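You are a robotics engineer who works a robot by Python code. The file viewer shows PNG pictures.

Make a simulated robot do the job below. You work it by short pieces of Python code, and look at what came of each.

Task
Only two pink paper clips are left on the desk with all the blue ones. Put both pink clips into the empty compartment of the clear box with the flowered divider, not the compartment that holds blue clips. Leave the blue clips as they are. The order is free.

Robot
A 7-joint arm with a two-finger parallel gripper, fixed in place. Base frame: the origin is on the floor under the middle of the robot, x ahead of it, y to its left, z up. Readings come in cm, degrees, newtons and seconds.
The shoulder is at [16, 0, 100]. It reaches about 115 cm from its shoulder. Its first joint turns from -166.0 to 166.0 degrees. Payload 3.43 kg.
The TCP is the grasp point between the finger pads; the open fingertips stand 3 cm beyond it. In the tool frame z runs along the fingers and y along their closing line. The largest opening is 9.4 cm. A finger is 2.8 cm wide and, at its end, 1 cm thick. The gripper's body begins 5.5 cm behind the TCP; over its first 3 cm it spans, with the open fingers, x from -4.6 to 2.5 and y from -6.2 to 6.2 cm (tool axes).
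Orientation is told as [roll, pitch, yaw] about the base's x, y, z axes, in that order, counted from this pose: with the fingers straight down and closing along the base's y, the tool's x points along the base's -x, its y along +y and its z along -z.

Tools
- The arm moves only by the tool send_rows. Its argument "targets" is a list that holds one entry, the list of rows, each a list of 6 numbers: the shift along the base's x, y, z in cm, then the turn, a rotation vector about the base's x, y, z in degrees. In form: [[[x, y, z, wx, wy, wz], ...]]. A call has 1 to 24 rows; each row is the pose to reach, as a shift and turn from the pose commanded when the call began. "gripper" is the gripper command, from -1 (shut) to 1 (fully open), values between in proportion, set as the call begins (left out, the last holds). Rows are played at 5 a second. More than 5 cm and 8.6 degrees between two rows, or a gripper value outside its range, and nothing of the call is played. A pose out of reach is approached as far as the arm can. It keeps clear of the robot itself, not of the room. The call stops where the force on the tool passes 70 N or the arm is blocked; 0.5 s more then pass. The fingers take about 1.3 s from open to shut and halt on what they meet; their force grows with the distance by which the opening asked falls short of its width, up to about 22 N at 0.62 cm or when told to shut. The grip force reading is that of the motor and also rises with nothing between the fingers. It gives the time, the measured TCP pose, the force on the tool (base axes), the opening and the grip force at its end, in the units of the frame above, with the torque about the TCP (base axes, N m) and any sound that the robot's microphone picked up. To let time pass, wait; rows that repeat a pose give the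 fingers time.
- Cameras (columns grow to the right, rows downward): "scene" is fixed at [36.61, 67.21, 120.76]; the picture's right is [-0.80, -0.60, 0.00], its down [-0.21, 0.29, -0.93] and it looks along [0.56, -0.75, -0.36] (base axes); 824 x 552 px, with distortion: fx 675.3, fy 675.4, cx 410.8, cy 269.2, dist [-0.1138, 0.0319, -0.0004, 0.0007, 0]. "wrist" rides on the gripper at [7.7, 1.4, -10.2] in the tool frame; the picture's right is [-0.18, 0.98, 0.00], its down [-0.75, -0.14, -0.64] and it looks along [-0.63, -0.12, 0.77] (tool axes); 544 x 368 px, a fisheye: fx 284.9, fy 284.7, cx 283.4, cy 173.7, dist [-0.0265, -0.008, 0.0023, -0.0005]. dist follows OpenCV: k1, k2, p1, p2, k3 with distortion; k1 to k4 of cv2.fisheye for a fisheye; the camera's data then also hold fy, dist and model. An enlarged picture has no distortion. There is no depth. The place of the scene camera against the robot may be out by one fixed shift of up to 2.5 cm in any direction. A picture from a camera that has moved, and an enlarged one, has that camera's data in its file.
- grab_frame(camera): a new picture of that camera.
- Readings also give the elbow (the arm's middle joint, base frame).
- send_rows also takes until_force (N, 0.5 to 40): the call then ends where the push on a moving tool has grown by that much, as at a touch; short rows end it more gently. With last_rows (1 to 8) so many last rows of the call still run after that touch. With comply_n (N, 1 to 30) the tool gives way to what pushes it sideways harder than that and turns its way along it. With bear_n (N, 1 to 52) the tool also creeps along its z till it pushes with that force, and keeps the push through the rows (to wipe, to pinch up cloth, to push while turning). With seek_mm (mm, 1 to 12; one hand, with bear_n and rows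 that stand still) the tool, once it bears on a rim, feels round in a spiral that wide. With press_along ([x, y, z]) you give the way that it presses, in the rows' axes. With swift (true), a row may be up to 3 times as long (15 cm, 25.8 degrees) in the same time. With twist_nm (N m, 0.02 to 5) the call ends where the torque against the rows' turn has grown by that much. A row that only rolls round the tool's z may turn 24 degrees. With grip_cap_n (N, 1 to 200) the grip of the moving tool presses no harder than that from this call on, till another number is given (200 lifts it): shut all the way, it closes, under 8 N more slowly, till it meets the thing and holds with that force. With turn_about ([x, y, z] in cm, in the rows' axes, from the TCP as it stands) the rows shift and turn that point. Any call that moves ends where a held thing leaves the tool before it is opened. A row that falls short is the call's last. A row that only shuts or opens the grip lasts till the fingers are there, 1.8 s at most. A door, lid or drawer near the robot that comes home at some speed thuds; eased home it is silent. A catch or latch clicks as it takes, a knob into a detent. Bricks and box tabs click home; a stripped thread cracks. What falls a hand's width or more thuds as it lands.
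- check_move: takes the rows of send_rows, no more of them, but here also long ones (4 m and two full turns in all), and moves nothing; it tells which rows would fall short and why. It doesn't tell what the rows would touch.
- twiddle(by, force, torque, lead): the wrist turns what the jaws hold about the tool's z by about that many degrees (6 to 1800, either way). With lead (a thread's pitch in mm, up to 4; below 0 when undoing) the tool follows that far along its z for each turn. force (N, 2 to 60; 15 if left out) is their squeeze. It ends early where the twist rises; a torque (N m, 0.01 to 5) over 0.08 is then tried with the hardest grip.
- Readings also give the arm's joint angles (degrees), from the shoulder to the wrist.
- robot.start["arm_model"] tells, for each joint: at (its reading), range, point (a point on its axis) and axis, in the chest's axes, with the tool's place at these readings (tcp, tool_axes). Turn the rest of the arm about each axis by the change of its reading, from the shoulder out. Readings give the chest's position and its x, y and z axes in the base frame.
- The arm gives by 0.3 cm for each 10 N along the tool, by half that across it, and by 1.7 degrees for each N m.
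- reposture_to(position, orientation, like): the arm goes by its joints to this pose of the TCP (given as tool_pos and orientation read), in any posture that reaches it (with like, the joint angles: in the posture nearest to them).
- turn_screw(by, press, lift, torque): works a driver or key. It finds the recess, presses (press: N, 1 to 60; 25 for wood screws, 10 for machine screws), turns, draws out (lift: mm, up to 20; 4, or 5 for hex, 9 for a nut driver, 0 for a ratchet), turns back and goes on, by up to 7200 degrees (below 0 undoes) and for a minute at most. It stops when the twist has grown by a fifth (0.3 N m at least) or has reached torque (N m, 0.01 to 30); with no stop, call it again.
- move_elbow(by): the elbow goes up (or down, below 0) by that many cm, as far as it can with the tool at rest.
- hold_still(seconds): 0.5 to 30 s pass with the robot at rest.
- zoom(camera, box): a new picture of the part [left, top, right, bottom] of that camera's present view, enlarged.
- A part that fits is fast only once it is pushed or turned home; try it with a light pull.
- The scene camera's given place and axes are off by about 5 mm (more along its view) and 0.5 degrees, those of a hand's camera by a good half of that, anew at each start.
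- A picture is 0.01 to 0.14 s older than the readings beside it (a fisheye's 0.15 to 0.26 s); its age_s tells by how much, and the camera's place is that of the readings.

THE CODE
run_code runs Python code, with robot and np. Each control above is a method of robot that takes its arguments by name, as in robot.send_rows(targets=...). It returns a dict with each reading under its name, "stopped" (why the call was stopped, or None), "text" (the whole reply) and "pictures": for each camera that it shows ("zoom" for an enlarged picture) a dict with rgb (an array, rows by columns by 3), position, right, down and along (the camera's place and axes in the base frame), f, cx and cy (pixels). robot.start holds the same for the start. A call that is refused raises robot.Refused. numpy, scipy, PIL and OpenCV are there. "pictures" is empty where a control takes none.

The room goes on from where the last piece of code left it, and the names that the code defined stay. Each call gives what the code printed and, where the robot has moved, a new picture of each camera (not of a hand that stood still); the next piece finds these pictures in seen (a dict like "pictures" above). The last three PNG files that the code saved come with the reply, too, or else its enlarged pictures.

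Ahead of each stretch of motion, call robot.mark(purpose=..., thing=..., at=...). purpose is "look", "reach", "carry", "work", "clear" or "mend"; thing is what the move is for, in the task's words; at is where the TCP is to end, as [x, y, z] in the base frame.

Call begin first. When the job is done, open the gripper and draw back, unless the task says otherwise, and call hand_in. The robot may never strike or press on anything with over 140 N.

Request:
begin()

```text
The code runs in /workdir/runs/start0.
time: 0.0
tool_pos: [58.9, -10.06, 106.56]
orientation: [0.1, -0.1, 0.0]
contact_force: [0.8, 0.6, 0.0]
wrist_torque: [0.01, 0.0, 0.02]
grip_width: 9.39
grip_force: 0.0
joint angles: [13.0, 1.6, -0.2, 124.3, 0.0, 54.1, -13.1]
elbow: [21.6, -1.48, 149.86]
chest position: [16.02, -0.04, 99.85]
chest axes: [[1.0, -0.0002, -0.0005], [0.0002, 1.0, 0.0], [0.0005, 0.0, 1.0]]
at 0 s; pictures: scene, wrist
```

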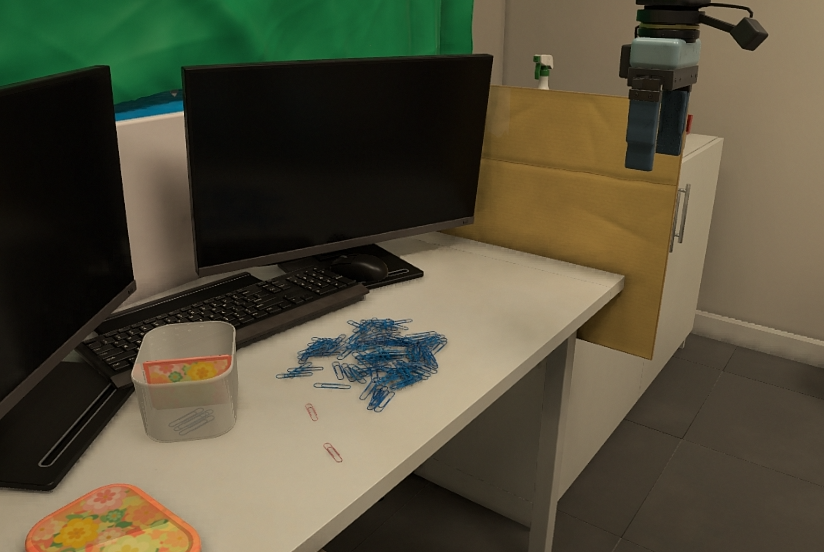

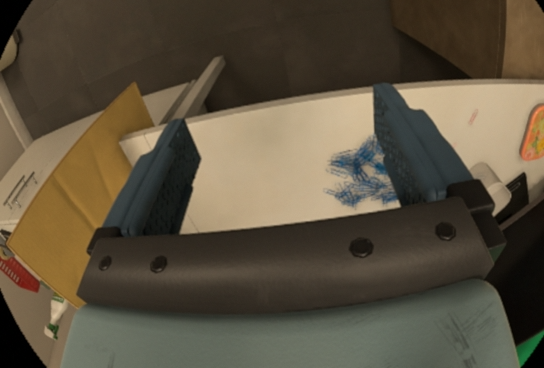

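```python
from PIL import Image
import cv2
print(robot.start.keys())
for k,v in robot.start['pictures'].items():
    print(k,{a:b for a,b in v.items() if a!='rgb'})
print(robot.start['arm_model'])
z1=robot.zoom(camera='scene',box=[270,370,390,480])
z2=robot.zoom(camera='scene',box=[110,300,260,460])
z3=robot.zoom(camera='wrist',box=[400,70,544,230])
for z in (z1,z2,z3):
    print(z['text']); print({a:b for a,b in z['pictures']['zoom'].items() if a!='rgb'})
```

```text
dict_keys(['stopped', 'text', 'time', 'tool_pos', 'orientation', 'contact_force', 'wrist_torque', 'grip_width', 'grip_force', 'joint angles', 'elbow', 'chest position', 'chest axes', 'pictures', 'arm_model'])
scene {'position': array([ 36.61,  67.21, 120.76]), 'right': array([-0.8029, -0.5962,  0.    ]), 'down': array([-0.2131,  0.2869, -0.934 ]), 'along': array([ 0.5568, -0.7498, -0.3574]), 'f': 675.3, 'cx': 410.8, 'cy': 269.2, 'fy': 675.4, 'dist': array([-0.1138,  0.0319, -0.0004,  0.0007,  0.    ]), 'model': 'radial', 'age_s': 0.037}
wrist {'position': array([ 51.03,  -8.58, 116.83]), 'right': array([ 1.838e-01,  9.829e-01, -3.000e-04]), 'down': array([ 0.7541, -0.1409,  0.6415]), 'along': array([ 0.6306, -0.1182, -0.7671]), 'f': 284.9, 'cx': 283.4, 'cy': 173.7, 'fy': 284.7, 'dist': array([-0.0265, -0.008 ,  0.0023, -0.0005]), 'model': 'fisheye', 'age_s': 0.188}
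{'at': [12.97, 1.55, -0.18, 124.3, 0.0, 54.15, -13.14], 'range': [[-164.0, 164.0], [-84.0, 118.0], [-147.0, 147.0], [2.0, 147.0], [-164.0, 164.0], [-115.0, 115.0], [-172.0, 172.0]], 'point': [[-0.04, 0.0, -15.85], [-0.05, 0.0, 0.15], [0.34, -0.09, 15.1], [5.42, -1.28, 49.84], [19.02, -4.46, 45.04], [42.74, -10.0, 27.46], [42.74, -10.0, 20.46]], 'axis': [[0.0005, 0.0, -1.0], [0.2245, 0.9745, 0.0001], [0.0259, -0.0061, 0.9996], [0.2275, 0.9738, 0.0], [0.7895, -0.1845, -0.5853], [0.2275, 0.9738, 0.0], [0.0005, -0.0001, -1.0]], 'slides': [False, False, False, False, False, False, False], 'tcp': [42.75, -10.0, 6.96], 'tool_axes': [[-1.0, 0.0001, -0.0005], [0.0001, 1.0, -0.0001], [0.0005, -0.0001, -1.0]]}
4.85 times; it has an f, cx and cy of its own
{'position': array([ 36.61,  67.21, 120.76]), 'right': array([-0.8029, -0.5962,  0.    ]), 'down': array([-0.2131,  0.2869, -0.934 ]), 'along': array([ 0.5568, -0.7498, -0.3574]), 'f': 3275.9, 'cx': 809.8, 'cy': -490.3, 'age_s': 0.037}
3.31 times; it has an f, cx and cy of its own
{'position': array([ 36.61,  67.21, 120.76]), 'right': array([-0.8029, -0.5962,  0.    ]), 'down': array([-0.2131,  0.2869, -0.934 ]), 'along': array([ 0.5568, -0.7498, -0.3574]), 'f': 2232.7, 'cx': 1176.7, 'cy': -102.6, 'age_s': 0.037}
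1.78 times; it has an f, cx and cy of its own
{'position': array([ 51.03,  -8.58, 116.83]), 'right': array([ 1.838e-01,  9.829e-01, -3.000e-04]), 'down': array([ 0.7541, -0.1409,  0.6415]), 'along': array([ 0.6306, -0.1182, -0.7671]), 'f': 506.9, 'cx': -221.9, 'cy': 347.0, 'age_s': 0.188}
at 0 s; pictures: 002_zoom.png, 003_zoom.png, 004_zoom.png
```

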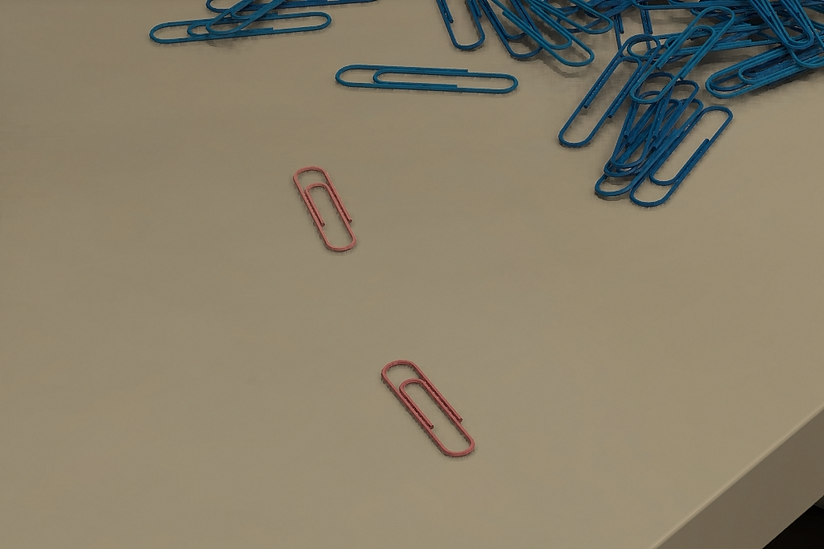

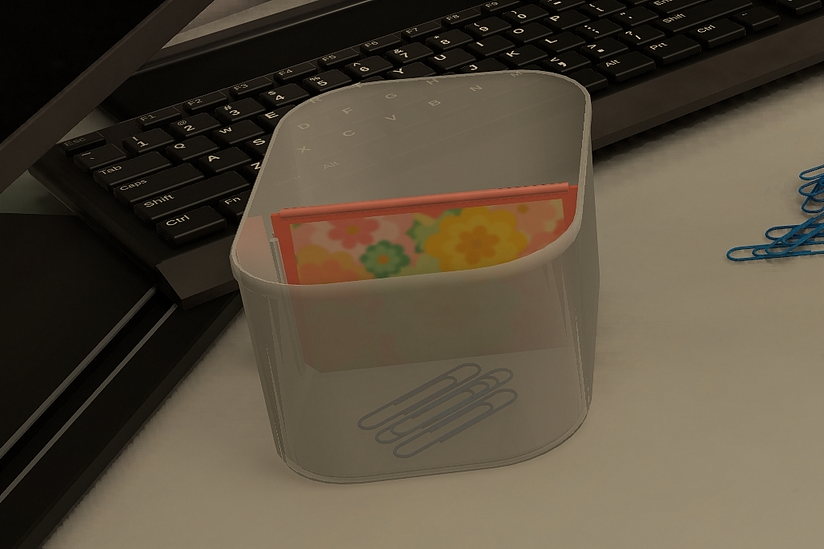

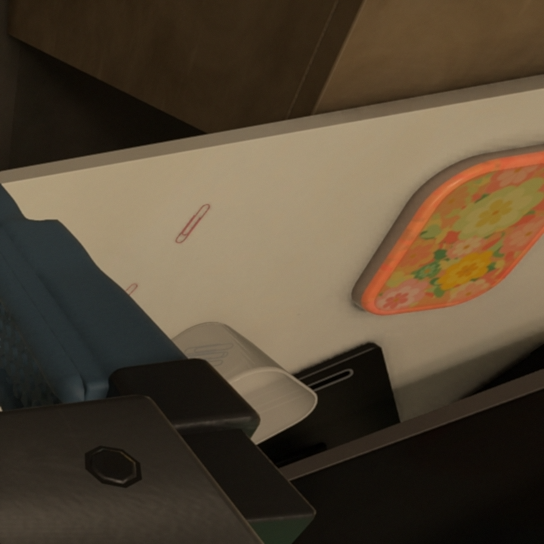

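```python
def ray(p,u,v):
    K=np.array([[p['f'],0,p['cx']],[0,p.get('fy',p['f']),p['cy']],[0,0,1.]])
    pt=np.array([[[u,v]]],float)
    if p.get('model')=='fisheye': n=cv2.fisheye.undistortPoints(pt,K,np.array(p['dist']))[0,0]
    elif p.get('model')=='radial': n=cv2.undistortPoints(pt,K,np.array(p['dist']))[0,0]
    else: n=[(u-p['cx'])/p['f'],(v-p['cy'])/p['f']]
    d=n[0]*p['right']+n[1]*p['down']+p['along']
    return np.array(p['position'],float),d/np.linalg.norm(d)
def proj(p,X):
    X=np.atleast_2d(X)-p['position']
    c=np.stack([X@p['right'],X@p['down'],X@p['along']],1)
    K=np.array([[p['f'],0,p['cx']],[0,p.get('fy',p['f']),p['cy']],[0,0,1.]])
    if p.get('model')=='fisheye': return cv2.fisheye.projectPoints(c[None],np.zeros(3),np.zeros(3),K,np.array(p['dist']))[0][0]
    return cv2.projectPoints(c,np.zeros(3),np.zeros(3),K,np.array(p.get('dist',np.zeros(5))))[0][:,0]
def onz(p,u,v,z,sh=0):
    o,d=ray(p,u,v); o=o+sh; return o+d*(z-o[2])/d[2]
def tri(rs):
    A=np.zeros((3,3));b=np.zeros(3)
    for o,d in rs:
        M=np.eye(3)-np.outer(d,d);A+=M;b+=M@o
    X=np.linalg.solve(A,b)
    return X,[np.linalg.norm(np.cross(X-o,d)) for o,d in rs]
np.set_printoptions(precision=2,suppress=True)
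P1,P2,P3=[z['pictures']['zoom'] for z in (z1,z2,z3)]
print(tri([ray(P1,395,362),ray(P3,178,242)]))
print(tri([ray(P1,463,456),ray(P3,208,205)]))
print(tri([ray(P1,343,251),ray(P3,135,284)]))
z4=robot.zoom(camera='scene',box=[590,20,770,180])
z5=robot.zoom(camera='wrist',box=[90,80,230,200])
z6=robot.zoom(camera='scene',box=[560,240,660,340])
P4,P5,P6=[z['pictures']['zoom'] for z in (z4,z5,z6)]
T=np.array(robot.start['tool_pos'])
for s in (-1,1):
  for x in (-1.4,1.4):
    for y in (4.7,5.7):
      print(s,x,y,proj(P4,T+[x,s*y,-3]))
```

```text
(array([80.17, 23.06, 76.09]), [np.float64(0.929743137714733), np.float64(0.9297431377147329)])
(array([76.84, 24.5 , 76.  ]), [np.float64(0.8772133711874982), np.float64(0.8772133711875496)])
(array([84.33, 20.49, 75.97]), [np.float64(0.9182685012554115), np.float64(0.9182685012554295)])
-1 -1.4 4.7 [[396.59 512.37]]
-1 -1.4 5.7 [[404.54 507.63]]
-1 1.4 4.7 [[319.08 502.61]]
-1 1.4 5.7 [[327.59 498.05]]
1 -1.4 4.7 [[313.77 561.72]]
1 -1.4 5.7 [[303.99 567.54]]
1 1.4 4.7 [[230.6  549.99]]
1 1.4 5.7 [[220.18 555.56]]
at 0 s; pictures: 005_zoom.png, 006_zoom.png, 007_zoom.png
```

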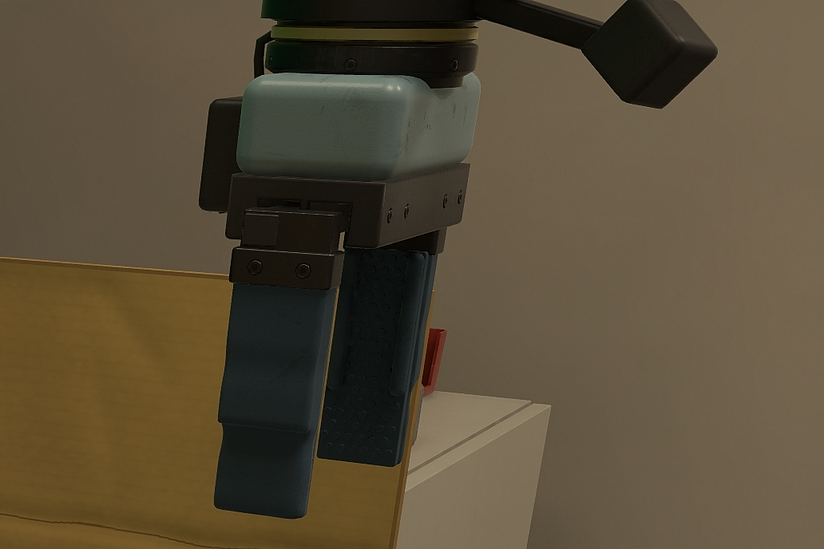

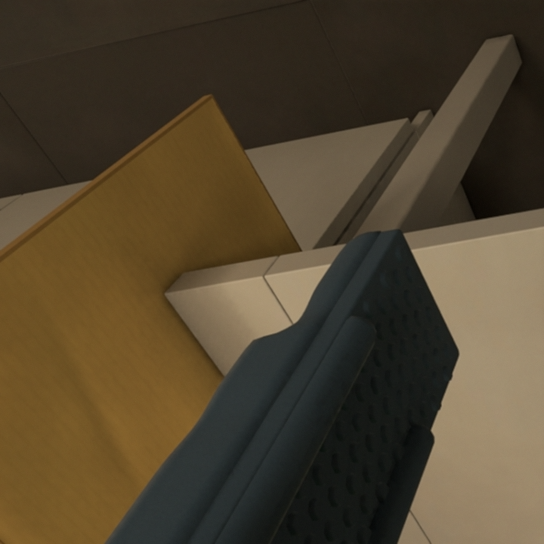

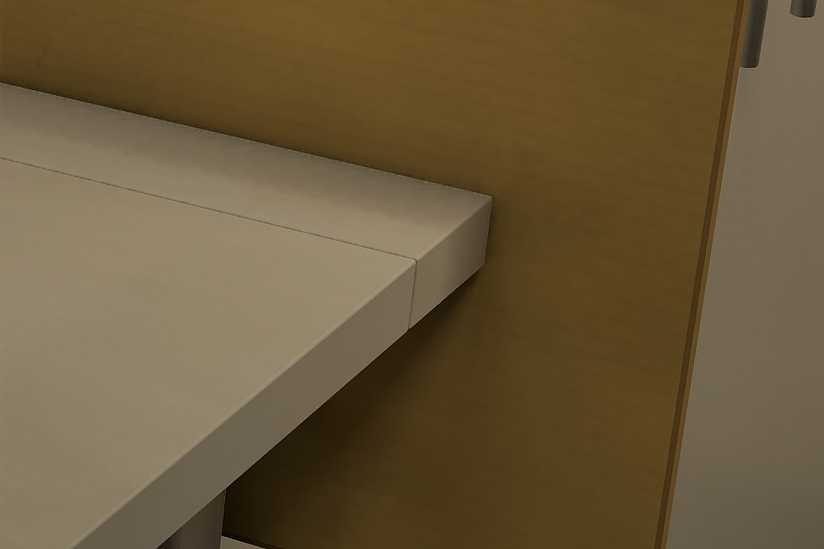

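```python
from scipy.optimize import least_squares
pairs=[((P1,395,362),(P3,178,242)),((P1,463,456),(P3,208,205)),((P1,343,251),(P3,135,284)),((P6,492,197),(P5,165,292)),((P6,416,260),(P5,264,276)),((P6,409,329),(P5,278,256))]
known=[((P4,398,467),T+[-1.4,-4.7,-3]),((P4,317,459),T+[1.4,-4.7,-3]),((P4,300,520),T+[-1.4,5.7,-3]),((P4,213,510),T+[1.4,5.7,-3])]
def res(sh):
    r=[]
    for a,b in pairs:
        o,d=ray(*a);o2,d2=ray(*b);n=np.cross(d,d2);n/=np.linalg.norm(n);r.append((o+sh-o2)@n)
    for a,X in known:
        o,d=ray(*a);r+=list(np.cross(X-o-sh,d))
    return r+list(0.1*sh)
s=least_squares(res,np.zeros(3));SH=s.x;print(SH,s.fun)
for a,b in pairs:
    o,d=ray(*a);print(tri([(o+SH,d),ray(*b)]))
for zz in (74,75):
    print(zz)
    for uv in [(395,362),(463,456),(307,167),(343,251),(335,75),(518,84),(565,145),(640,205)]: print(uv,onz(P1,*uv,zz,SH))
    for uv in [(285,462),(330,483),(500,463),(586,420),(598,300),(315,372),(540,348)]: print('box',uv,onz(P2,*uv,zz,SH))
```

```text
[-0.65 -0.1  -1.74] [ 0.25  0.19  0.18  0.37  0.33  0.34  0.08  0.11 -0.48  0.13  0.11 -0.38
  0.17  0.12 -0.33  0.21  0.13 -0.25 -0.07 -0.01 -0.17]
(array([79.89, 23.31, 75.1 ]), [np.float64(0.12461706368215232), np.float64(0.12461706368217339)])
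(array([76.53, 24.8 , 75.02]), [np.float64(0.09417945063694222), np.float64(0.09417945063695536)])
(array([84.07, 20.7 , 74.97]), [np.float64(0.09135805701220767), np.float64(0.09135805701219246)])
(array([ 71.55, -45.76,  74.83]), [np.float64(0.18518259259097136), np.float64(0.18518259259096542)])
(array([ 71.64, -39.21,  74.74]), [np.float64(0.16333698856399356), np.float64(0.16333698856398032)])
(array([ 71.64, -39.33,  72.32]), [np.float64(0.17225332302510107), np.float64(0.17225332302506857)])
74
(395, 362) [81.17 22.15 74.  ]
(463, 456) [77.6  23.77 74.  ]
(307, 167) [88.62 17.47 74.  ]
(343, 251) [85.27 19.63 74.  ]
(335, 75) [91.2  13.82 74.  ]
(518, 84) [87.01 11.28 74.  ]
(565, 145) [84.06 12.81 74.  ]
(640, 205) [80.78 13.8  74.  ]
box (285, 462) [98.42 33.81 74.  ]
box (330, 483) [96.15 33.6  74.  ]
box (500, 463) [92.51 29.49 74.  ]
box (586, 420) [92.18 26.09 74.  ]
box (598, 300) [98.15 20.58 74.  ]
box (315, 372) [102.47  29.97  74.  ]
box (540, 348) [97.21 24.08 74.  ]
75
(395, 362) [80.17 23.15 75.  ]
(463, 456) [76.68 24.74 75.  ]
(307, 167) [87.45 18.58 75.  ]
(343, 251) [84.17 20.68 75.  ]
(335, 75) [89.98 15.01 75.  ]
(518, 84) [85.87 12.52 75.  ]
(565, 145) [82.99 14.02 75.  ]
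(640, 205) [79.78 14.99 75.  ]
box (285, 462) [97.03 34.55 75.  ]
box (330, 483) [94.81 34.34 75.  ]
box (500, 463) [91.25 30.33 75.  ]
box (586, 420) [90.93 27.   75.  ]
box (598, 300) [96.77 21.61 75.  ]
box (315, 372) [100.99  30.79  75.  ]
box (540, 348) [95.85 25.03 75.  ]
at 0 s; pictures: none, as the robot has not moved
```

```python
def shp(p):
    q=dict(p);q['position']=np.array(p['position'])+SH;return q
def top(p,z,x0,x1,y0,y1,s=20):
    xs=np.arange(x1,x0,-1/s);ys=np.arange(y1,y0,-1/s)
    X,Y=np.meshgrid(xs,ys,indexing='ij')
    uv=proj(p,np.stack([X.ravel(),Y.ravel(),np.full(X.size,z)],1)).astype(np.float32).reshape(*X.shape,2)
    im=cv2.remap(np.ascontiguousarray(p['rgb']),uv[...,0],uv[...,1],cv2.INTER_LINEAR)
    for x in range(int(np.ceil(x0)),int(x1)+1):
        if x%2==0:
            r=int((x1-x)*s);cv2.line(im,(0,r),(8,r),(0,255,0),1);cv2.putText(im,str(x),(10,r+4),0,0.4,(0,255,0),1)
    for y in range(int(np.ceil(y0)),int(y1)+1):
        if y%2==0:
            c=int((y1-y)*s);cv2.line(im,(c,0),(c,8),(0,255,0),1);cv2.putText(im,str(y),(c-8,20),0,0.4,(0,255,0),1)
    return im
ims=[]
for z in (81,82,83):
    a=top(shp(P2),z,88,110,16,38,16);b=top(P3,z,88,110,16,38,16)
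    ims.append(np.vstack([a,b]))
Image.fromarray(np.hstack(ims)).save('rim.png')
S=shp(robot.start['pictures']['scene'])
# monitor bottom edge
o,d1=ray(P3,280,470);_,d2=ray(P3,544,372);n=np.cross(d1,d2)
for uv in [(136,289),(0,418)]:
    oo,d=ray(S,*uv);print(oo+d*((o-oo)@n)/(d@n))
z7=robot.zoom(camera='scene',box=[0,40,330,460])
Image.fromarray(z7['pictures']['zoom']['rgb']).save('mon.png')
z8=robot.zoom(camera='wrist',box=[150,60,450,260])
Image.fromarray(z8['pictures']['zoom']['rgb']).save('w.png')
```

```text
[122.13  18.97  81.44]
[102.56  47.35  81.58]
at 0 s; pictures: rim.png, mon.png, w.png
```

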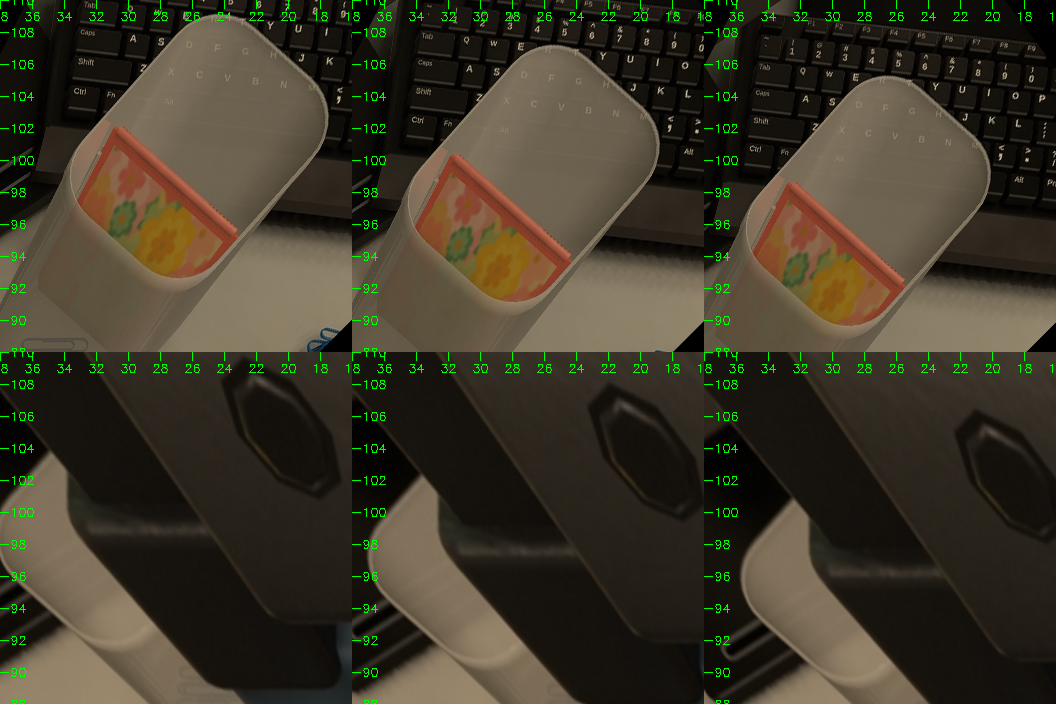

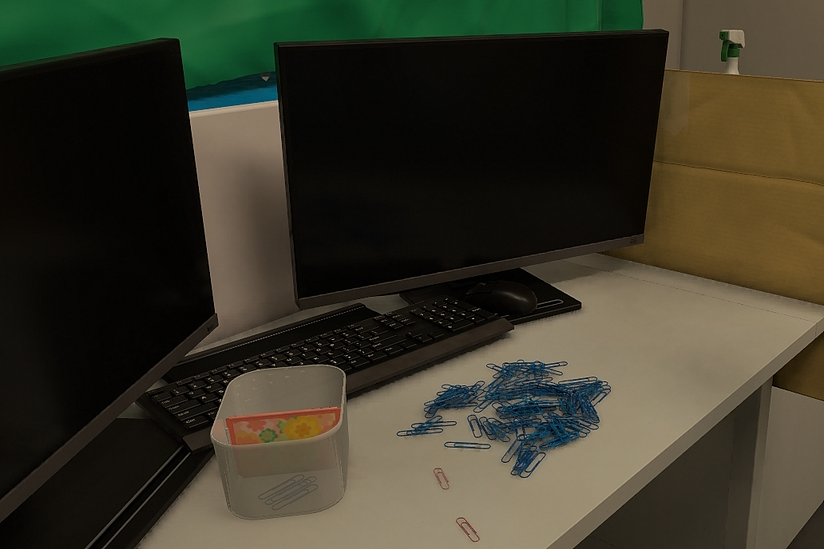

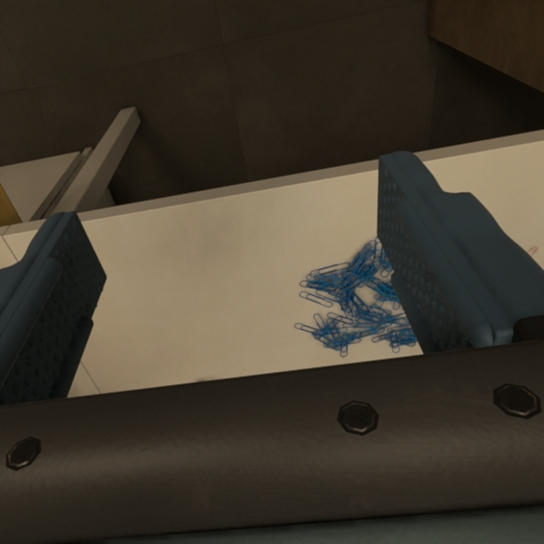

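```python
from scipy.spatial.transform import Rotation as Rot
from scipy.interpolate import CubicSpline
cmd={'p':np.array(robot.start['tool_pos'],float),'R':Rot.from_euler('xyz',robot.start['orientation'],degrees=True)}
def ease(n):
    t=np.arange(1,n+1)/n;return 0.5-0.5*np.cos(np.pi*t)
def bez(P,t):
    P=[np.array(p,float) for p in P]
    while len(P)>1:P=[(1-t)*a+t*b for a,b in zip(P[:-1],P[1:])]
    return P[0]
def mkrows(ctrl,rpy,n):
    rv=np.zeros(3) if rpy is None else (Rot.from_euler('xyz',rpy,degrees=True)*cmd['R'].inv()).as_rotvec(degrees=True)
    C=np.array([bez([cmd['p']]+list(ctrl),t) for t in np.linspace(0,1,300)])
    L=np.r_[0,np.cumsum(np.linalg.norm(np.diff(C,axis=0),axis=1))]
    return [[float(np.interp(s*L[-1],L,C[:,k])-cmd['p'][k]) for k in range(3)]+[float(x) for x in rv*s] for s in ease(n)]
def send(rows,**k):
    r=robot.send_rows(targets=[rows],**k)
    if r['stopped']: cmd['p']=np.array(r['tool_pos'],float)
    else:
        cmd['p']=cmd['p']+rows[-1][:3];cmd['R']=Rot.from_rotvec(rows[-1][3:],degrees=True)*cmd['R']
    print(r['text']);return r
def gw(w):return 2*w/9.4-1
print(robot.check_move(targets=[[list(np.array([100.3,25.2,85])-cmd['p'])+[0,0,-41],list(np.array([100.3,25.2,92])-cmd['p'])+[0,0,-41]]])['text'])
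tg=[78.3,24.0,82.5]
rows=mkrows([[74,17,100],tg],[0,0,-24.5],18)
print(robot.check_move(targets=[rows])['text'])
robot.mark(purpose='reach',thing='first pink paper clip',at=tg)
r1=send(rows,gripper=gw(3.0))
```

```text
every row is in reach
every row is in reach
time: 4.6
tool_pos: [78.29, 24.08, 82.6]
orientation: [-0.1, 0.4, -24.3]
contact_force: [0.4, 0.1, 0.4]
wrist_torque: [0.02, -0.01, -0.02]
grip_width: 2.96
grip_force: 0.1
joint angles: [-18.5, 40.7, 3.7, 100.4, -3.5, 39.5, 48.3]
elbow: [50.02, 11.62, 134.89]
joints allow a turn about the tool's z of: [170.0, -270.0]
chest position: [16.04, -0.04, 99.84]
chest axes: [[1.0, -0.0002, -0.0007], [0.0002, 1.0, 0.0], [0.0007, 0.0, 1.0]]
at 5 s; pictures: scene, wrist
```

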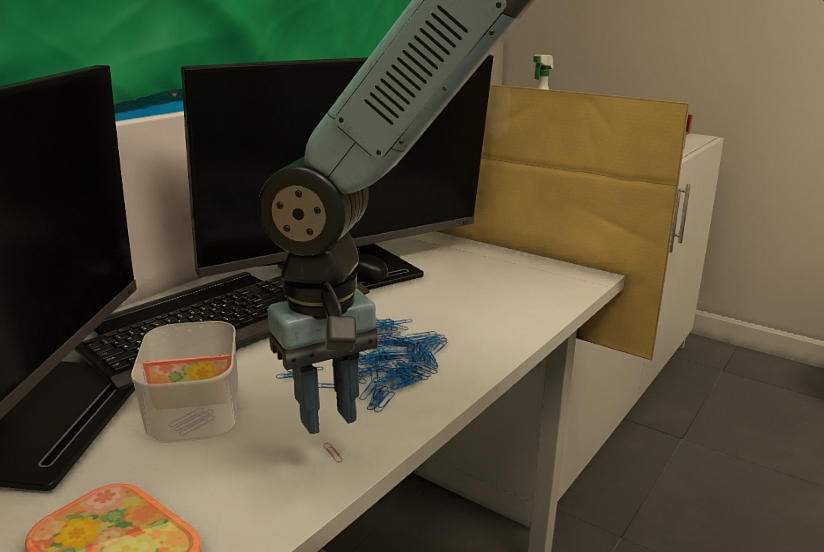

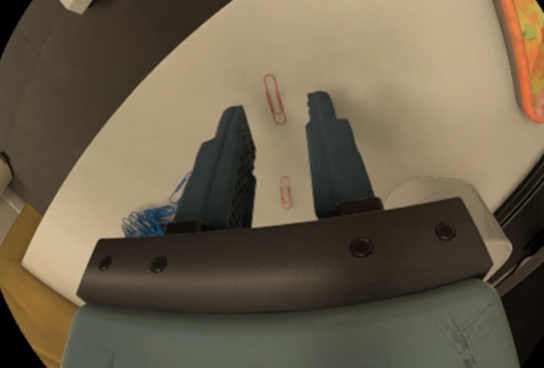

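```python
Z=lambda c,b:robot.zoom(camera=c,box=b)['pictures']['zoom']
W1=Z('wrist',[215,60,335,180]);W2=Z('wrist',[255,160,320,225]);S1=Z('scene',[280,385,380,475])
def pink(p,thr=25):
    a=p['rgb'].astype(int);m=(a[...,0]-a[...,1]>thr+10)&(a[...,1]-a[...,2]<30)
    return m
def clipfit(p,z,near,rad=3,thr=25):
    v,u=np.nonzero(pink(p,thr))
    D=((u-p['cx'])/p['f'])[:,None]*p['right']+((v-p['cy'])/p['f'])[:,None]*p['down']+p['along']
    X=p['position']+D*((z-p['position'][2])/D[:,2])[:,None]
    X=X[np.linalg.norm(X[:,:2]-near,axis=1)<rad]
    c,(w,h),a=cv2.minAreaRect((X[:,:2]*100).astype(np.float32))
    if w<h:w,h,a=h,w,a-90
    return np.array([c[0]/100,c[1]/100,w/100,h/100,a,len(X)])
for z in (74.6,74.8,75,75.2,75.4):
    print(z,clipfit(W1,z,[78.3,24]),clipfit(shp(P1),z,[78.3,24]),clipfit(P3,z,[78.3,24],thr=18))
    print('   ',clipfit(W2,z,[85.8,19.6]),clipfit(shp(P1),z,[85.8,19.6]))
def toolpts(r,pts):
    R=Rot.from_euler('xyz',r['orientation'],degrees=True)
    return np.array(r['tool_pos'])+R.apply(pts)
def draw(p,X,name):
    im=np.ascontiguousarray(p['rgb']).copy()
    for u,v in proj(p,X):cv2.circle(im,(int(round(u)),int(round(v))),2,(0,255,0),-1)
    Image.fromarray(im).save(name)
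tips=lambda w:[[x,s*(w/2+t),-3] for x in (-1.4,1.4) for s in (-1,1) for t in (0,1)]
draw(W1,toolpts(r1,tips(2.96)),'a.png');draw(shp(S1),toolpts(r1,tips(2.96)),'b.png');Image.fromarray(W2['rgb']).save('c.png')
```

```text
74.6 [  78.47   23.19    4.06    0.91  -20.75 4792.  ] [  78.84   23.49    3.9     0.87  -21.74 1784.  ] [ 78.35  24.27   3.89   1.08 -20.73 300.  ]
    [  86.36   18.71    4.07    0.91  -29.81 6724.  ] [  86.28   19.14    3.93    0.85  -30.49 1249.  ]
74.8 [  78.4    23.25    4.02    0.9   -20.75 4792.  ] [  78.65   23.69    3.88    0.86  -21.74 1784.  ] [ 78.22  24.11   3.87   1.08 -20.73 300.  ]
    [  86.2    18.82    4.04    0.9   -29.81 6745.  ] [  86.05   19.36    3.91    0.85  -30.49 1249.  ]
75 [  78.33   23.31    3.98    0.89  -20.75 4792.  ] [  78.46   23.89    3.86    0.86  -21.74 1784.  ] [ 78.09  23.96   3.86   1.07 -20.73 300.  ]
    [  86.05   18.93    4.      0.89  -29.81 6745.  ] [  85.82   19.57    3.89    0.84  -30.48 1249.  ]
75.2 [  78.25   23.37    3.93    0.88  -20.75 4792.  ] [  78.26   24.08    3.84    0.85  -21.74 1784.  ] [ 77.96  23.8    3.84   1.07 -20.73 300.  ]
    [  85.89   19.03    3.95    0.88  -29.81 6745.  ] [  85.6    19.79    3.88    0.84  -30.49 1249.  ]
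75.4 [  78.18   23.43    3.89    0.87  -20.75 4792.  ] [  78.07   24.28    3.83    0.85  -21.74 1784.  ] [ 77.83  23.65   3.82   1.06 -20.73 300.  ]
    [  85.73   19.14    3.91    0.87  -29.81 6745.  ] [  85.37   20.      3.86    0.83  -30.49 1249.  ]
at 5 s; pictures: a.png, b.png, c.png
```

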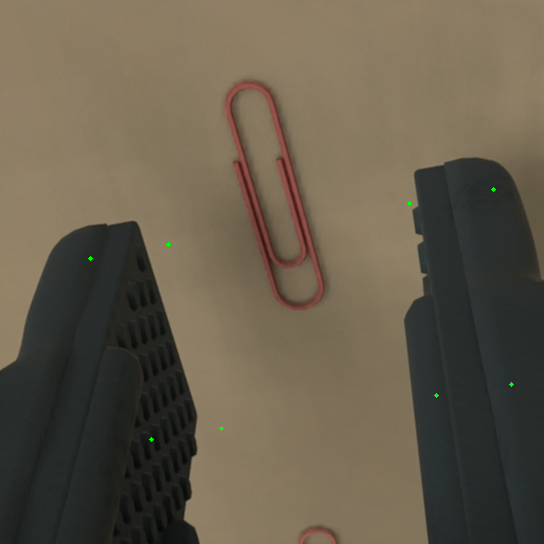

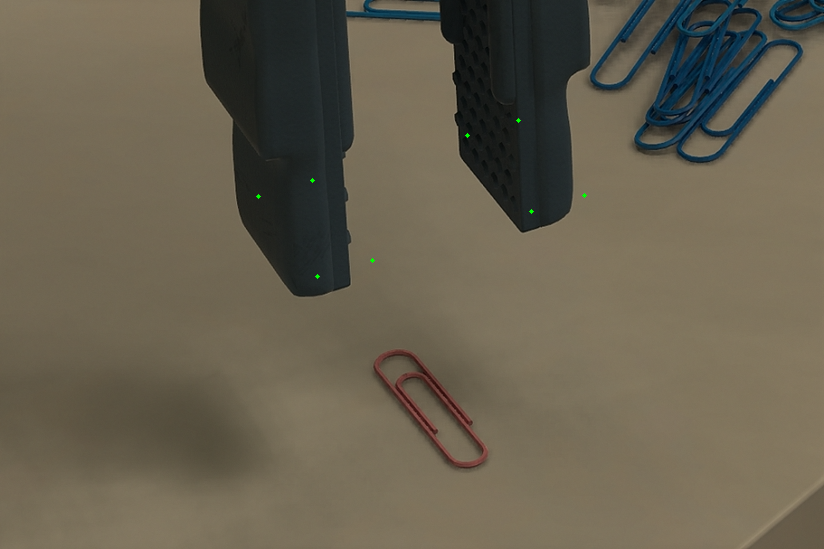

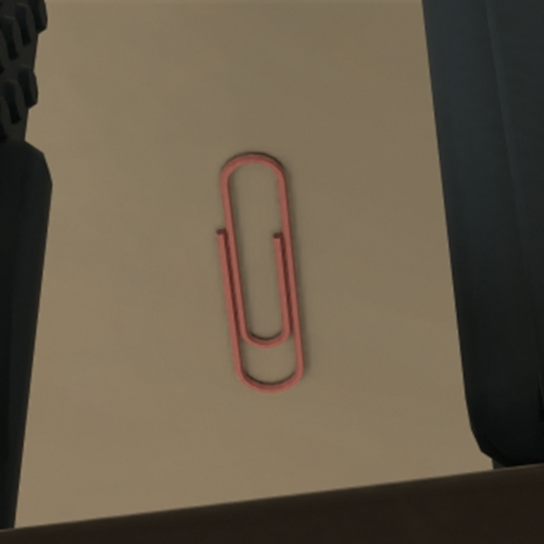

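```python
def corr(p,sh,rv,R=None):
    q=dict(p)
    if R is not None: sh=R.apply(sh);rv=R.apply(rv)
    Q=Rot.from_rotvec(rv,degrees=True)
    q['position']=np.array(p['position'])+sh
    for k in('right','down','along'):q[k]=Q.apply(p[k])
    return q
RR=lambda r:Rot.from_euler('xyz',r['orientation'],degrees=True)
r0=robot.start
def cuv(p,near,thr=25):
    c=clipfit(p,75,near,thr=thr);return proj(p,[c[0],c[1],75])[0]
obs=[('s',P1,None,cuv(shp(P1),[78.3,24]),'A'),('s',P1,None,cuv(shp(P1),[85.8,19.6]),'B'),('w',W1,r1,cuv(W1,[78.3,24]),'A'),('w',W2,r1,cuv(W2,[85.8,19.6]),'B'),('w',P3,r0,cuv(P3,[78.3,24],18),'A'),
('s',P6,None,(492,197),'C'),('w',P5,r0,(165,292),'C'),('s',P6,None,(416,260),'D'),('w',P5,r0,(264,276),'D')]
fob=[('w',W1,r1,(136,222),(-1,-1)),('w',W1,r1,(415,170),(-1,1)),('w',W1,r1,(197,415),(1,-1)),('s',S1,r1,(350,286),(-1,1)),('s',S1,r1,(523,232),(-1,-1)),('s',S1,r1,(460,156),(1,-1)),('s',P4,r0,(398,467),(-1,-1)),('s',P4,r0,(317,459),(1,-1)),('w',P5,r0,(401,231),(-1,-1)),('w',P5,r0,(459,352),(1,-1))]
def cam(x,k,p,r):return corr(p,x[0:3],x[3:6]) if k=='s' else corr(p,x[6:9],x[9:12],RR(r))
def resb(x):
    pts={n:np.r_[x[13+2*i:15+2*i],x[12]+(0.05 if i<2 else 0)] for i,n in enumerate('ABCD')};out=[]
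    for k,p,r,uv,n in obs:
        o,d=ray(cam(x,k,p,r),*uv);out+=list(np.cross(pts[n]-o,d)/(0.06 if (n in 'AB' and r is not r0) else 0.15))
    for k,p,r,uv,(a,b) in fob:
        X=toolpts(r,[a*x[21],b*(r['grip_width']/2+x[22]),-x[23]]);o,d=ray(cam(x,k,p,r),*uv);out+=list(np.cross(X-o,d)/0.06)
    return np.r_[out,x[0:3]/1.5,x[3:6]/0.4,x[6:9]/0.25,x[9:12]/0.3,(x[21]-1.4)/0.1,(x[22]-0.1)/0.15,(x[23]-3)/0.1]
x0=np.r_[SH,np.zeros(9),75,78.3,23.5,86,19,71.5,-45.8,71.6,-39.2,1.4,0.1,3]
s=least_squares(resb,x0);XB=s.x;print(XB[:6],XB[6:12],XB[12],XB[13:21],XB[21:],s.cost)
print(np.sqrt(np.diag(np.linalg.inv(s.jac.T@s.jac))))
for near,W in (([78.3,23.5],W1),([86,19],W2)):
    print(clipfit(cam(XB,'w',W,r1),XB[12]+.05,near),clipfit(cam(XB,'s',P1,None),XB[12]+.05,near))
```

```text
[-0.24 -1.13 -1.37  0.16  0.29  0.23] [ 0.61  0.1  -0.56 -0.27 -0.35 -0.09] 75.08490669399481 [ 78.72  23.23  86.15  18.96  71.98 -45.47  72.01 -38.9 ] [1.39 0.13 2.91] 15.192957690810141
[0.32 0.13 0.31 0.17 0.2  0.2  0.09 0.07 0.14 0.21 0.2  0.18 0.17 0.09
 0.09 0.14 0.12 0.24 0.37 0.22 0.32 0.02 0.03 0.09]
[  78.75   23.21    3.84    0.86  -20.88 4792.  ] [  78.72   23.23    3.83    0.86  -21.33 1784.  ]
[  86.23   18.94    3.89    0.86  -29.92 6745.  ] [  86.04   19.01    3.85    0.84  -30.14 1249.  ]
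at 5 s; pictures: none, as the robot has not moved
```

```python
rows=mkrows([[78.6,23.2,81],[78.6,23.2,78.7]],[0,-0.2,-21.1],9)
last=rows[-1]
for i in range(1,16):rows.append([last[0],last[1],last[2]-0.08*i]+last[3:])
robot.mark(purpose='reach',thing='first pink paper clip',at=[78.6,23.25,78.0])
Rprev=cmd['R']
r2=send(rows,until_force=2.5)
cmd['R']=Rot.from_euler('xyz',[0,-0.2,-21.1],degrees=True)
S2=Z('scene',[290,410,380,480]);W3=Z('wrist',[215,70,345,200])
```

```text
time: 10.0
tool_pos: [78.41, 23.27, 77.94]
orientation: [-0.3, 0.2, -21.1]
contact_force: [-0.2, 0.0, 0.3]
wrist_torque: [-0.03, -0.01, 0.0]
grip_width: 3.01
grip_force: 0.0
joint angles: [-17.6, 44.6, 3.9, 100.7, -4.8, 35.1, 45.3]
elbow: [52.12, 11.6, 132.41]
joints allow a turn about the tool's z of: [180.0, -260.0]
chest position: [16.04, -0.04, 99.84]
chest axes: [[1.0, -0.0001, -0.0007], [0.0001, 1.0, 0.0], [0.0007, 0.0, 1.0]]
stopped in row 23: the force on the tool changed by as much as was asked; the commanded pose now lies on the row's line, as far along as the tool got
at 10 s; pictures: scene, wrist, 018_zoom.png, 019_zoom.png
```

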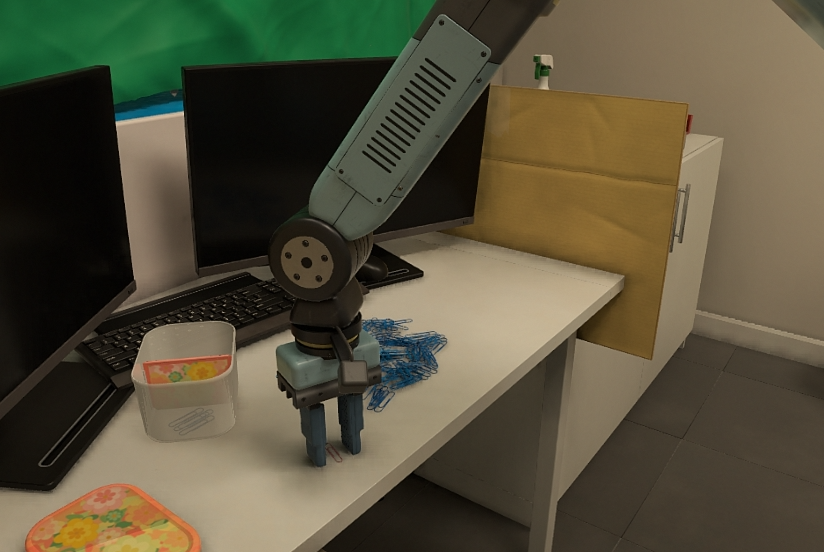

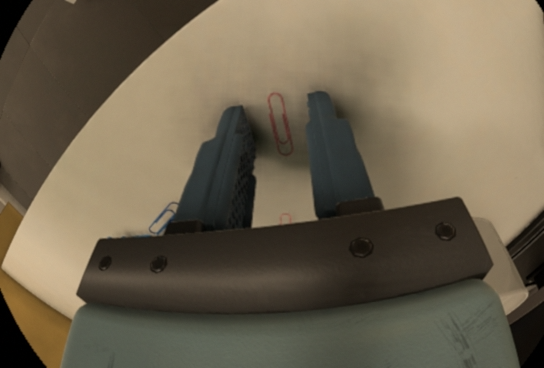

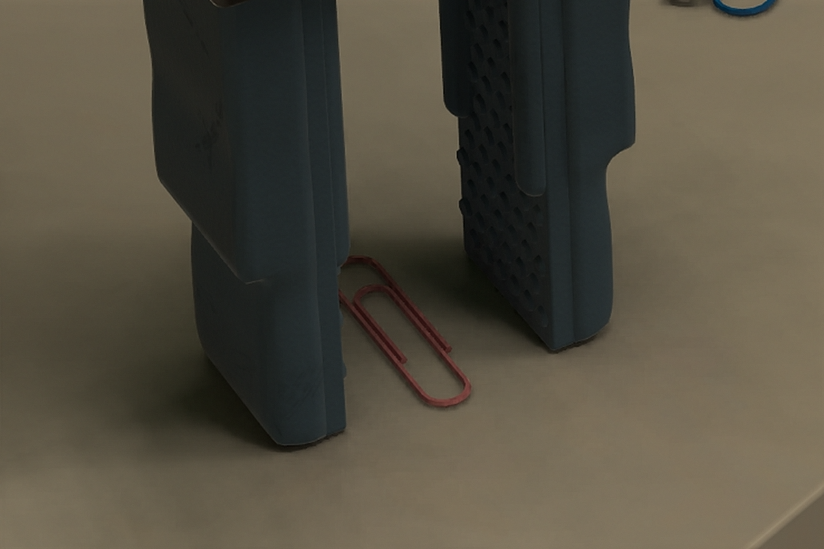

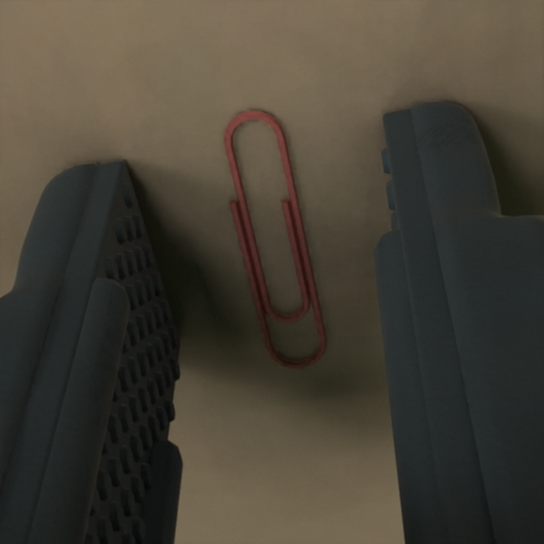

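```python
cmd['p']=np.array([78.6,23.2,77.94])
r3=send([[0,0,-0.13,0,0,0]])
S2=Z('scene',[290,410,380,480])
```

```text
time: 10.3
tool_pos: [78.42, 23.28, 77.94]
orientation: [-0.2, 0.2, -21.1]
contact_force: [-2.3, -0.3, 4.0]
wrist_torque: [0.07, -0.03, 0.05]
grip_width: 2.98
grip_force: 0.1
joint angles: [-17.6, 44.6, 3.9, 100.7, -4.7, 35.1, 45.2]
elbow: [51.99, 11.92, 132.08]
joints allow a turn about the tool's z of: [180.0, -260.0]
chest position: [16.02, -0.04, 99.85]
chest axes: [[1.0, -0.0001, -0.0005], [0.0001, 1.0, 0.0], [0.0005, 0.0, 1.0]]
at 10 s; pictures: scene, wrist, 022_zoom.png
```

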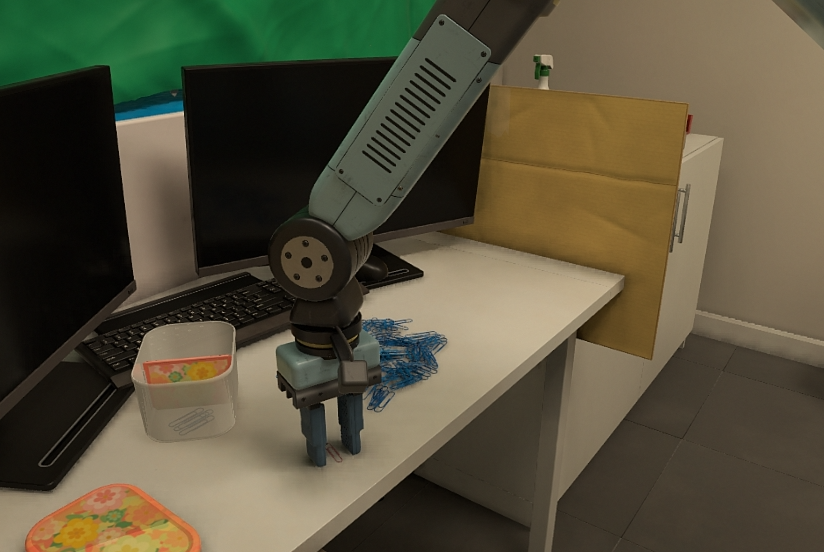

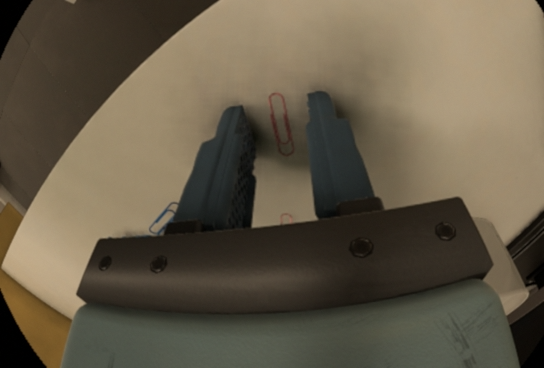

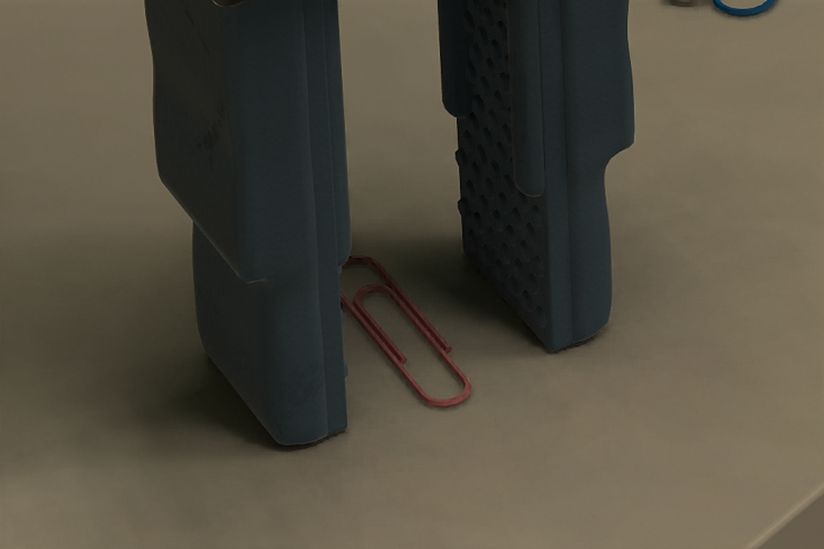

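```python
r4=send([[0,0,0,0,0,0]],gripper=-1,grip_cap_n=10)
S2=Z('scene',[290,410,380,480]);W3=Z('wrist',[215,70,345,200])
```

```text
time: 12.1
tool_pos: [78.42, 23.28, 77.93]
orientation: [0.0, 0.1, -21.0]
contact_force: [-1.4, -0.5, 3.8]
mean force: [-1.11, 0.15, 4.09]
wrist_torque: [0.01, -0.02, 0.04]
grip_width: 0.75
grip_force: 17.0
joint angles: [-17.6, 44.6, 3.9, 100.8, -4.7, 34.9, 45.2]
elbow: [52.39, 11.77, 132.5]
joints allow a turn about the tool's z of: [180.0, -260.0]
chest position: [16.02, -0.04, 99.84]
chest axes: [[1.0, 0.0, -0.0005], [0.0, 1.0, 0.0], [0.0005, 0.0, 1.0]]
at 12 s; pictures: scene, wrist, 025_zoom.png, 026_zoom.png
```

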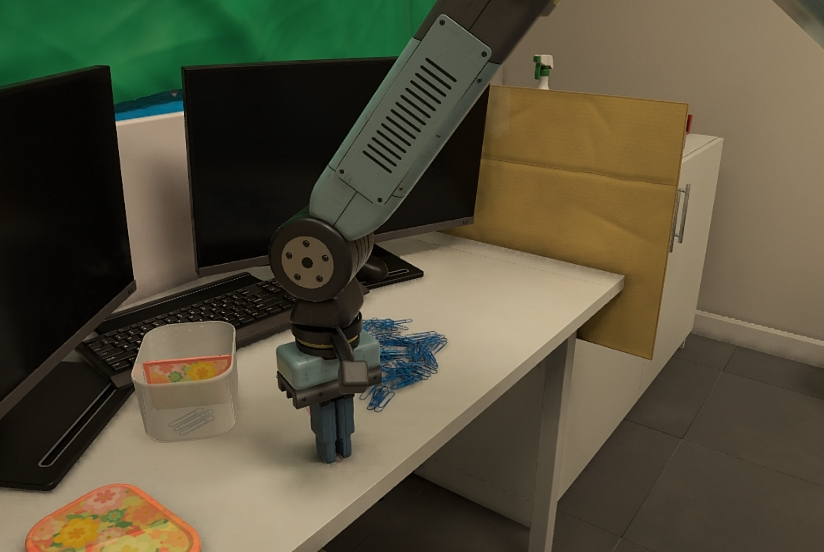

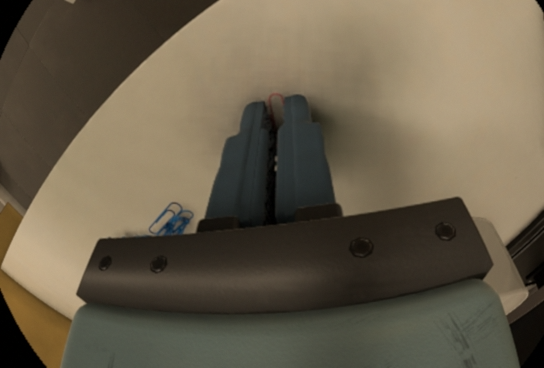

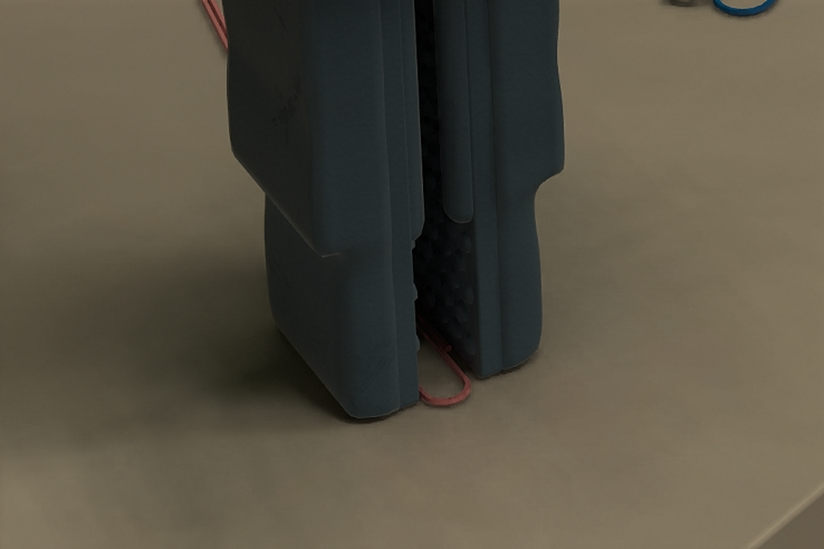

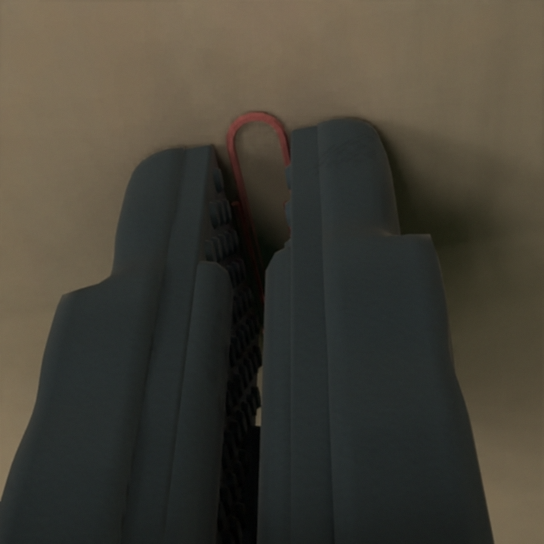

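```python
PB=cam(XB,'s',P2,None)
ims=[]
for z in (82.5,83,83.5):
    ims.append(np.vstack([top(PB,z,86,108,16,38,16),top(cam(XB,'w',r1['pictures']['wrist'],r1),z,86,108,16,38,16)]))
Image.fromarray(np.hstack(ims)).save('rim.png')
tg=[100.2,24.7,88.5]
rows=mkrows([[78.6,23.2,88],[88,19.5,93],tg],[0,-0.2,-41],18)
robot.mark(purpose='carry',thing='first pink paper clip',at=tg)
r5=send(rows)
S3=Z('scene',[110,260,270,450]);W4=Z('wrist',[160,10,400,250])
Image.fromarray(S3['rgb']).save('a.png');Image.fromarray(W4['rgb']).save('b.png')
```

```text
Traceback (most recent call last):
  File "code11", line 4, in <module>
    ims.append(np.vstack([top(PB,z,86,108,16,38,16),top(cam(XB,'w',r1['pictures']['wrist'],r1),z,86,108,16,38,16)]))
                                                                   ~~~~~~~~~~~~~~^^^^^^^^^
KeyError: 'wrist'
at 12 s; pictures: none, as the robot has not moved
```

```python
ims=[]
WB=cam(XB,'w',Z('wrist',[420,190,544,314]),r4)
for z in (82.5,83,83.5):
    ims.append(np.vstack([top(PB,z,86,108,16,38,16),top(WB,z,86,108,16,38,16)]))
Image.fromarray(np.hstack(ims)).save('rim.png')
Image.fromarray(top(PB,75.1,86,108,16,38,16)).save('a.png')
```

```text
at 12 s; pictures: rim.png, a.png
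```

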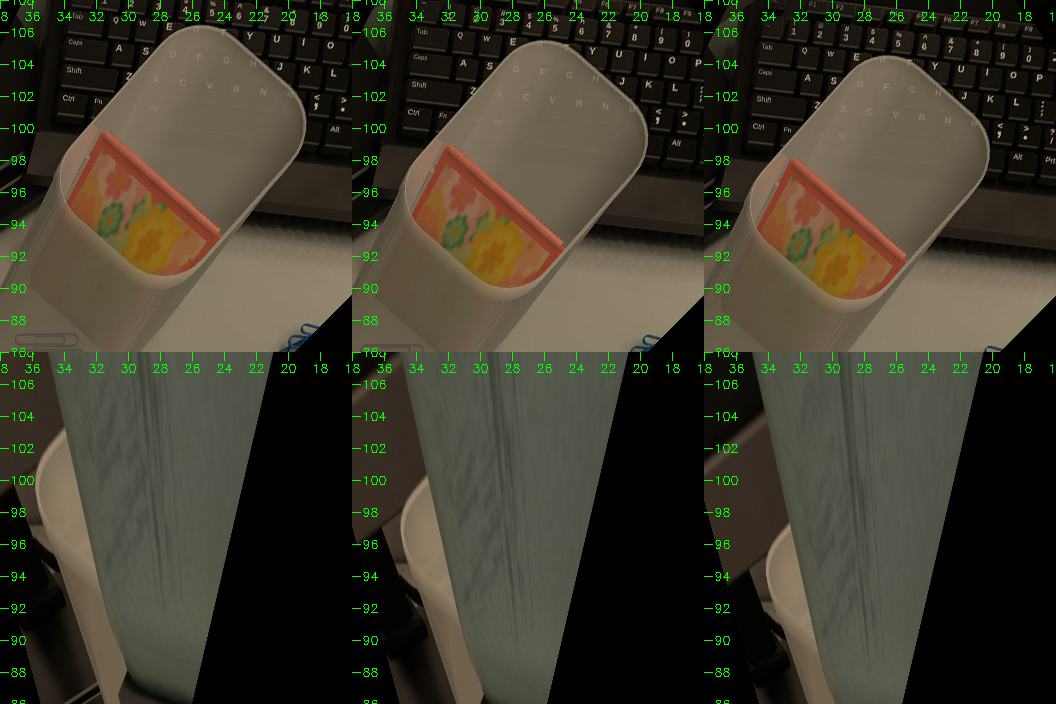

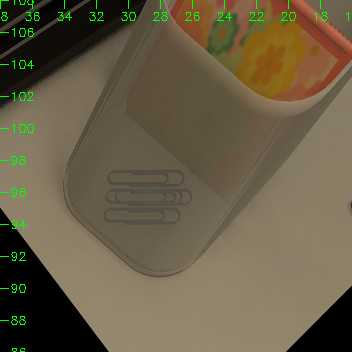

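```python
tg=[100.4,24.5,88.5]
rows=mkrows([[78.6,23.2,89],[88,20,93],tg],[0,-0.2,-41],18)
print(np.array(rows)[:,:3]+cmd['p'])
robot.mark(purpose='carry',thing='first pink paper clip',at=tg)
r5=send(rows)
S3=Z('scene',[110,260,270,450]);W4=Z('wrist',[160,10,400,250])
```

```text
[[ 78.6   23.2   78.04]
 [ 78.62  23.19  78.71]
 [ 78.71  23.17  79.81]
 [ 78.94  23.1   81.28]
 [ 79.44  22.96  83.05]
 [ 80.34  22.75  84.97]
 [ 81.76  22.5   86.84]
 [ 83.7   22.25  88.41]
 [ 86.03  22.11  89.52]
 [ 88.55  22.13  90.13]
 [ 91.05  22.32  90.31]
 [ 93.39  22.64  90.19]
 [ 95.46  23.05  89.88]
 [ 97.21  23.48  89.49]
 [ 98.59  23.89  89.1 ]
 [ 99.59  24.22  88.78]
 [100.2   24.43  88.57]
 [100.4   24.5   88.5 ]]
time: 16.1
tool_pos: [100.26, 24.52, 88.58]
orientation: [-0.2, -0.2, -40.8]
contact_force: [0.1, 1.1, -0.2]
wrist_torque: [-0.01, -0.05, 0.0]
grip_width: 0.74
grip_force: 16.8
joint angles: [-16.8, 59.4, -1.2, 52.3, 0.9, 68.3, 56.6]
elbow: [59.0, 12.85, 121.47]
joints allow a turn about the tool's z of: [130.0, -250.0]
chest position: [16.06, -0.04, 99.84]
chest axes: [[1.0, 0.0, -0.0009], [0.0, 1.0, -0.0001], [0.0009, 0.0001, 1.0]]
at 16 s; pictures: scene, wrist, 030_zoom.png, 031_zoom.png
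```

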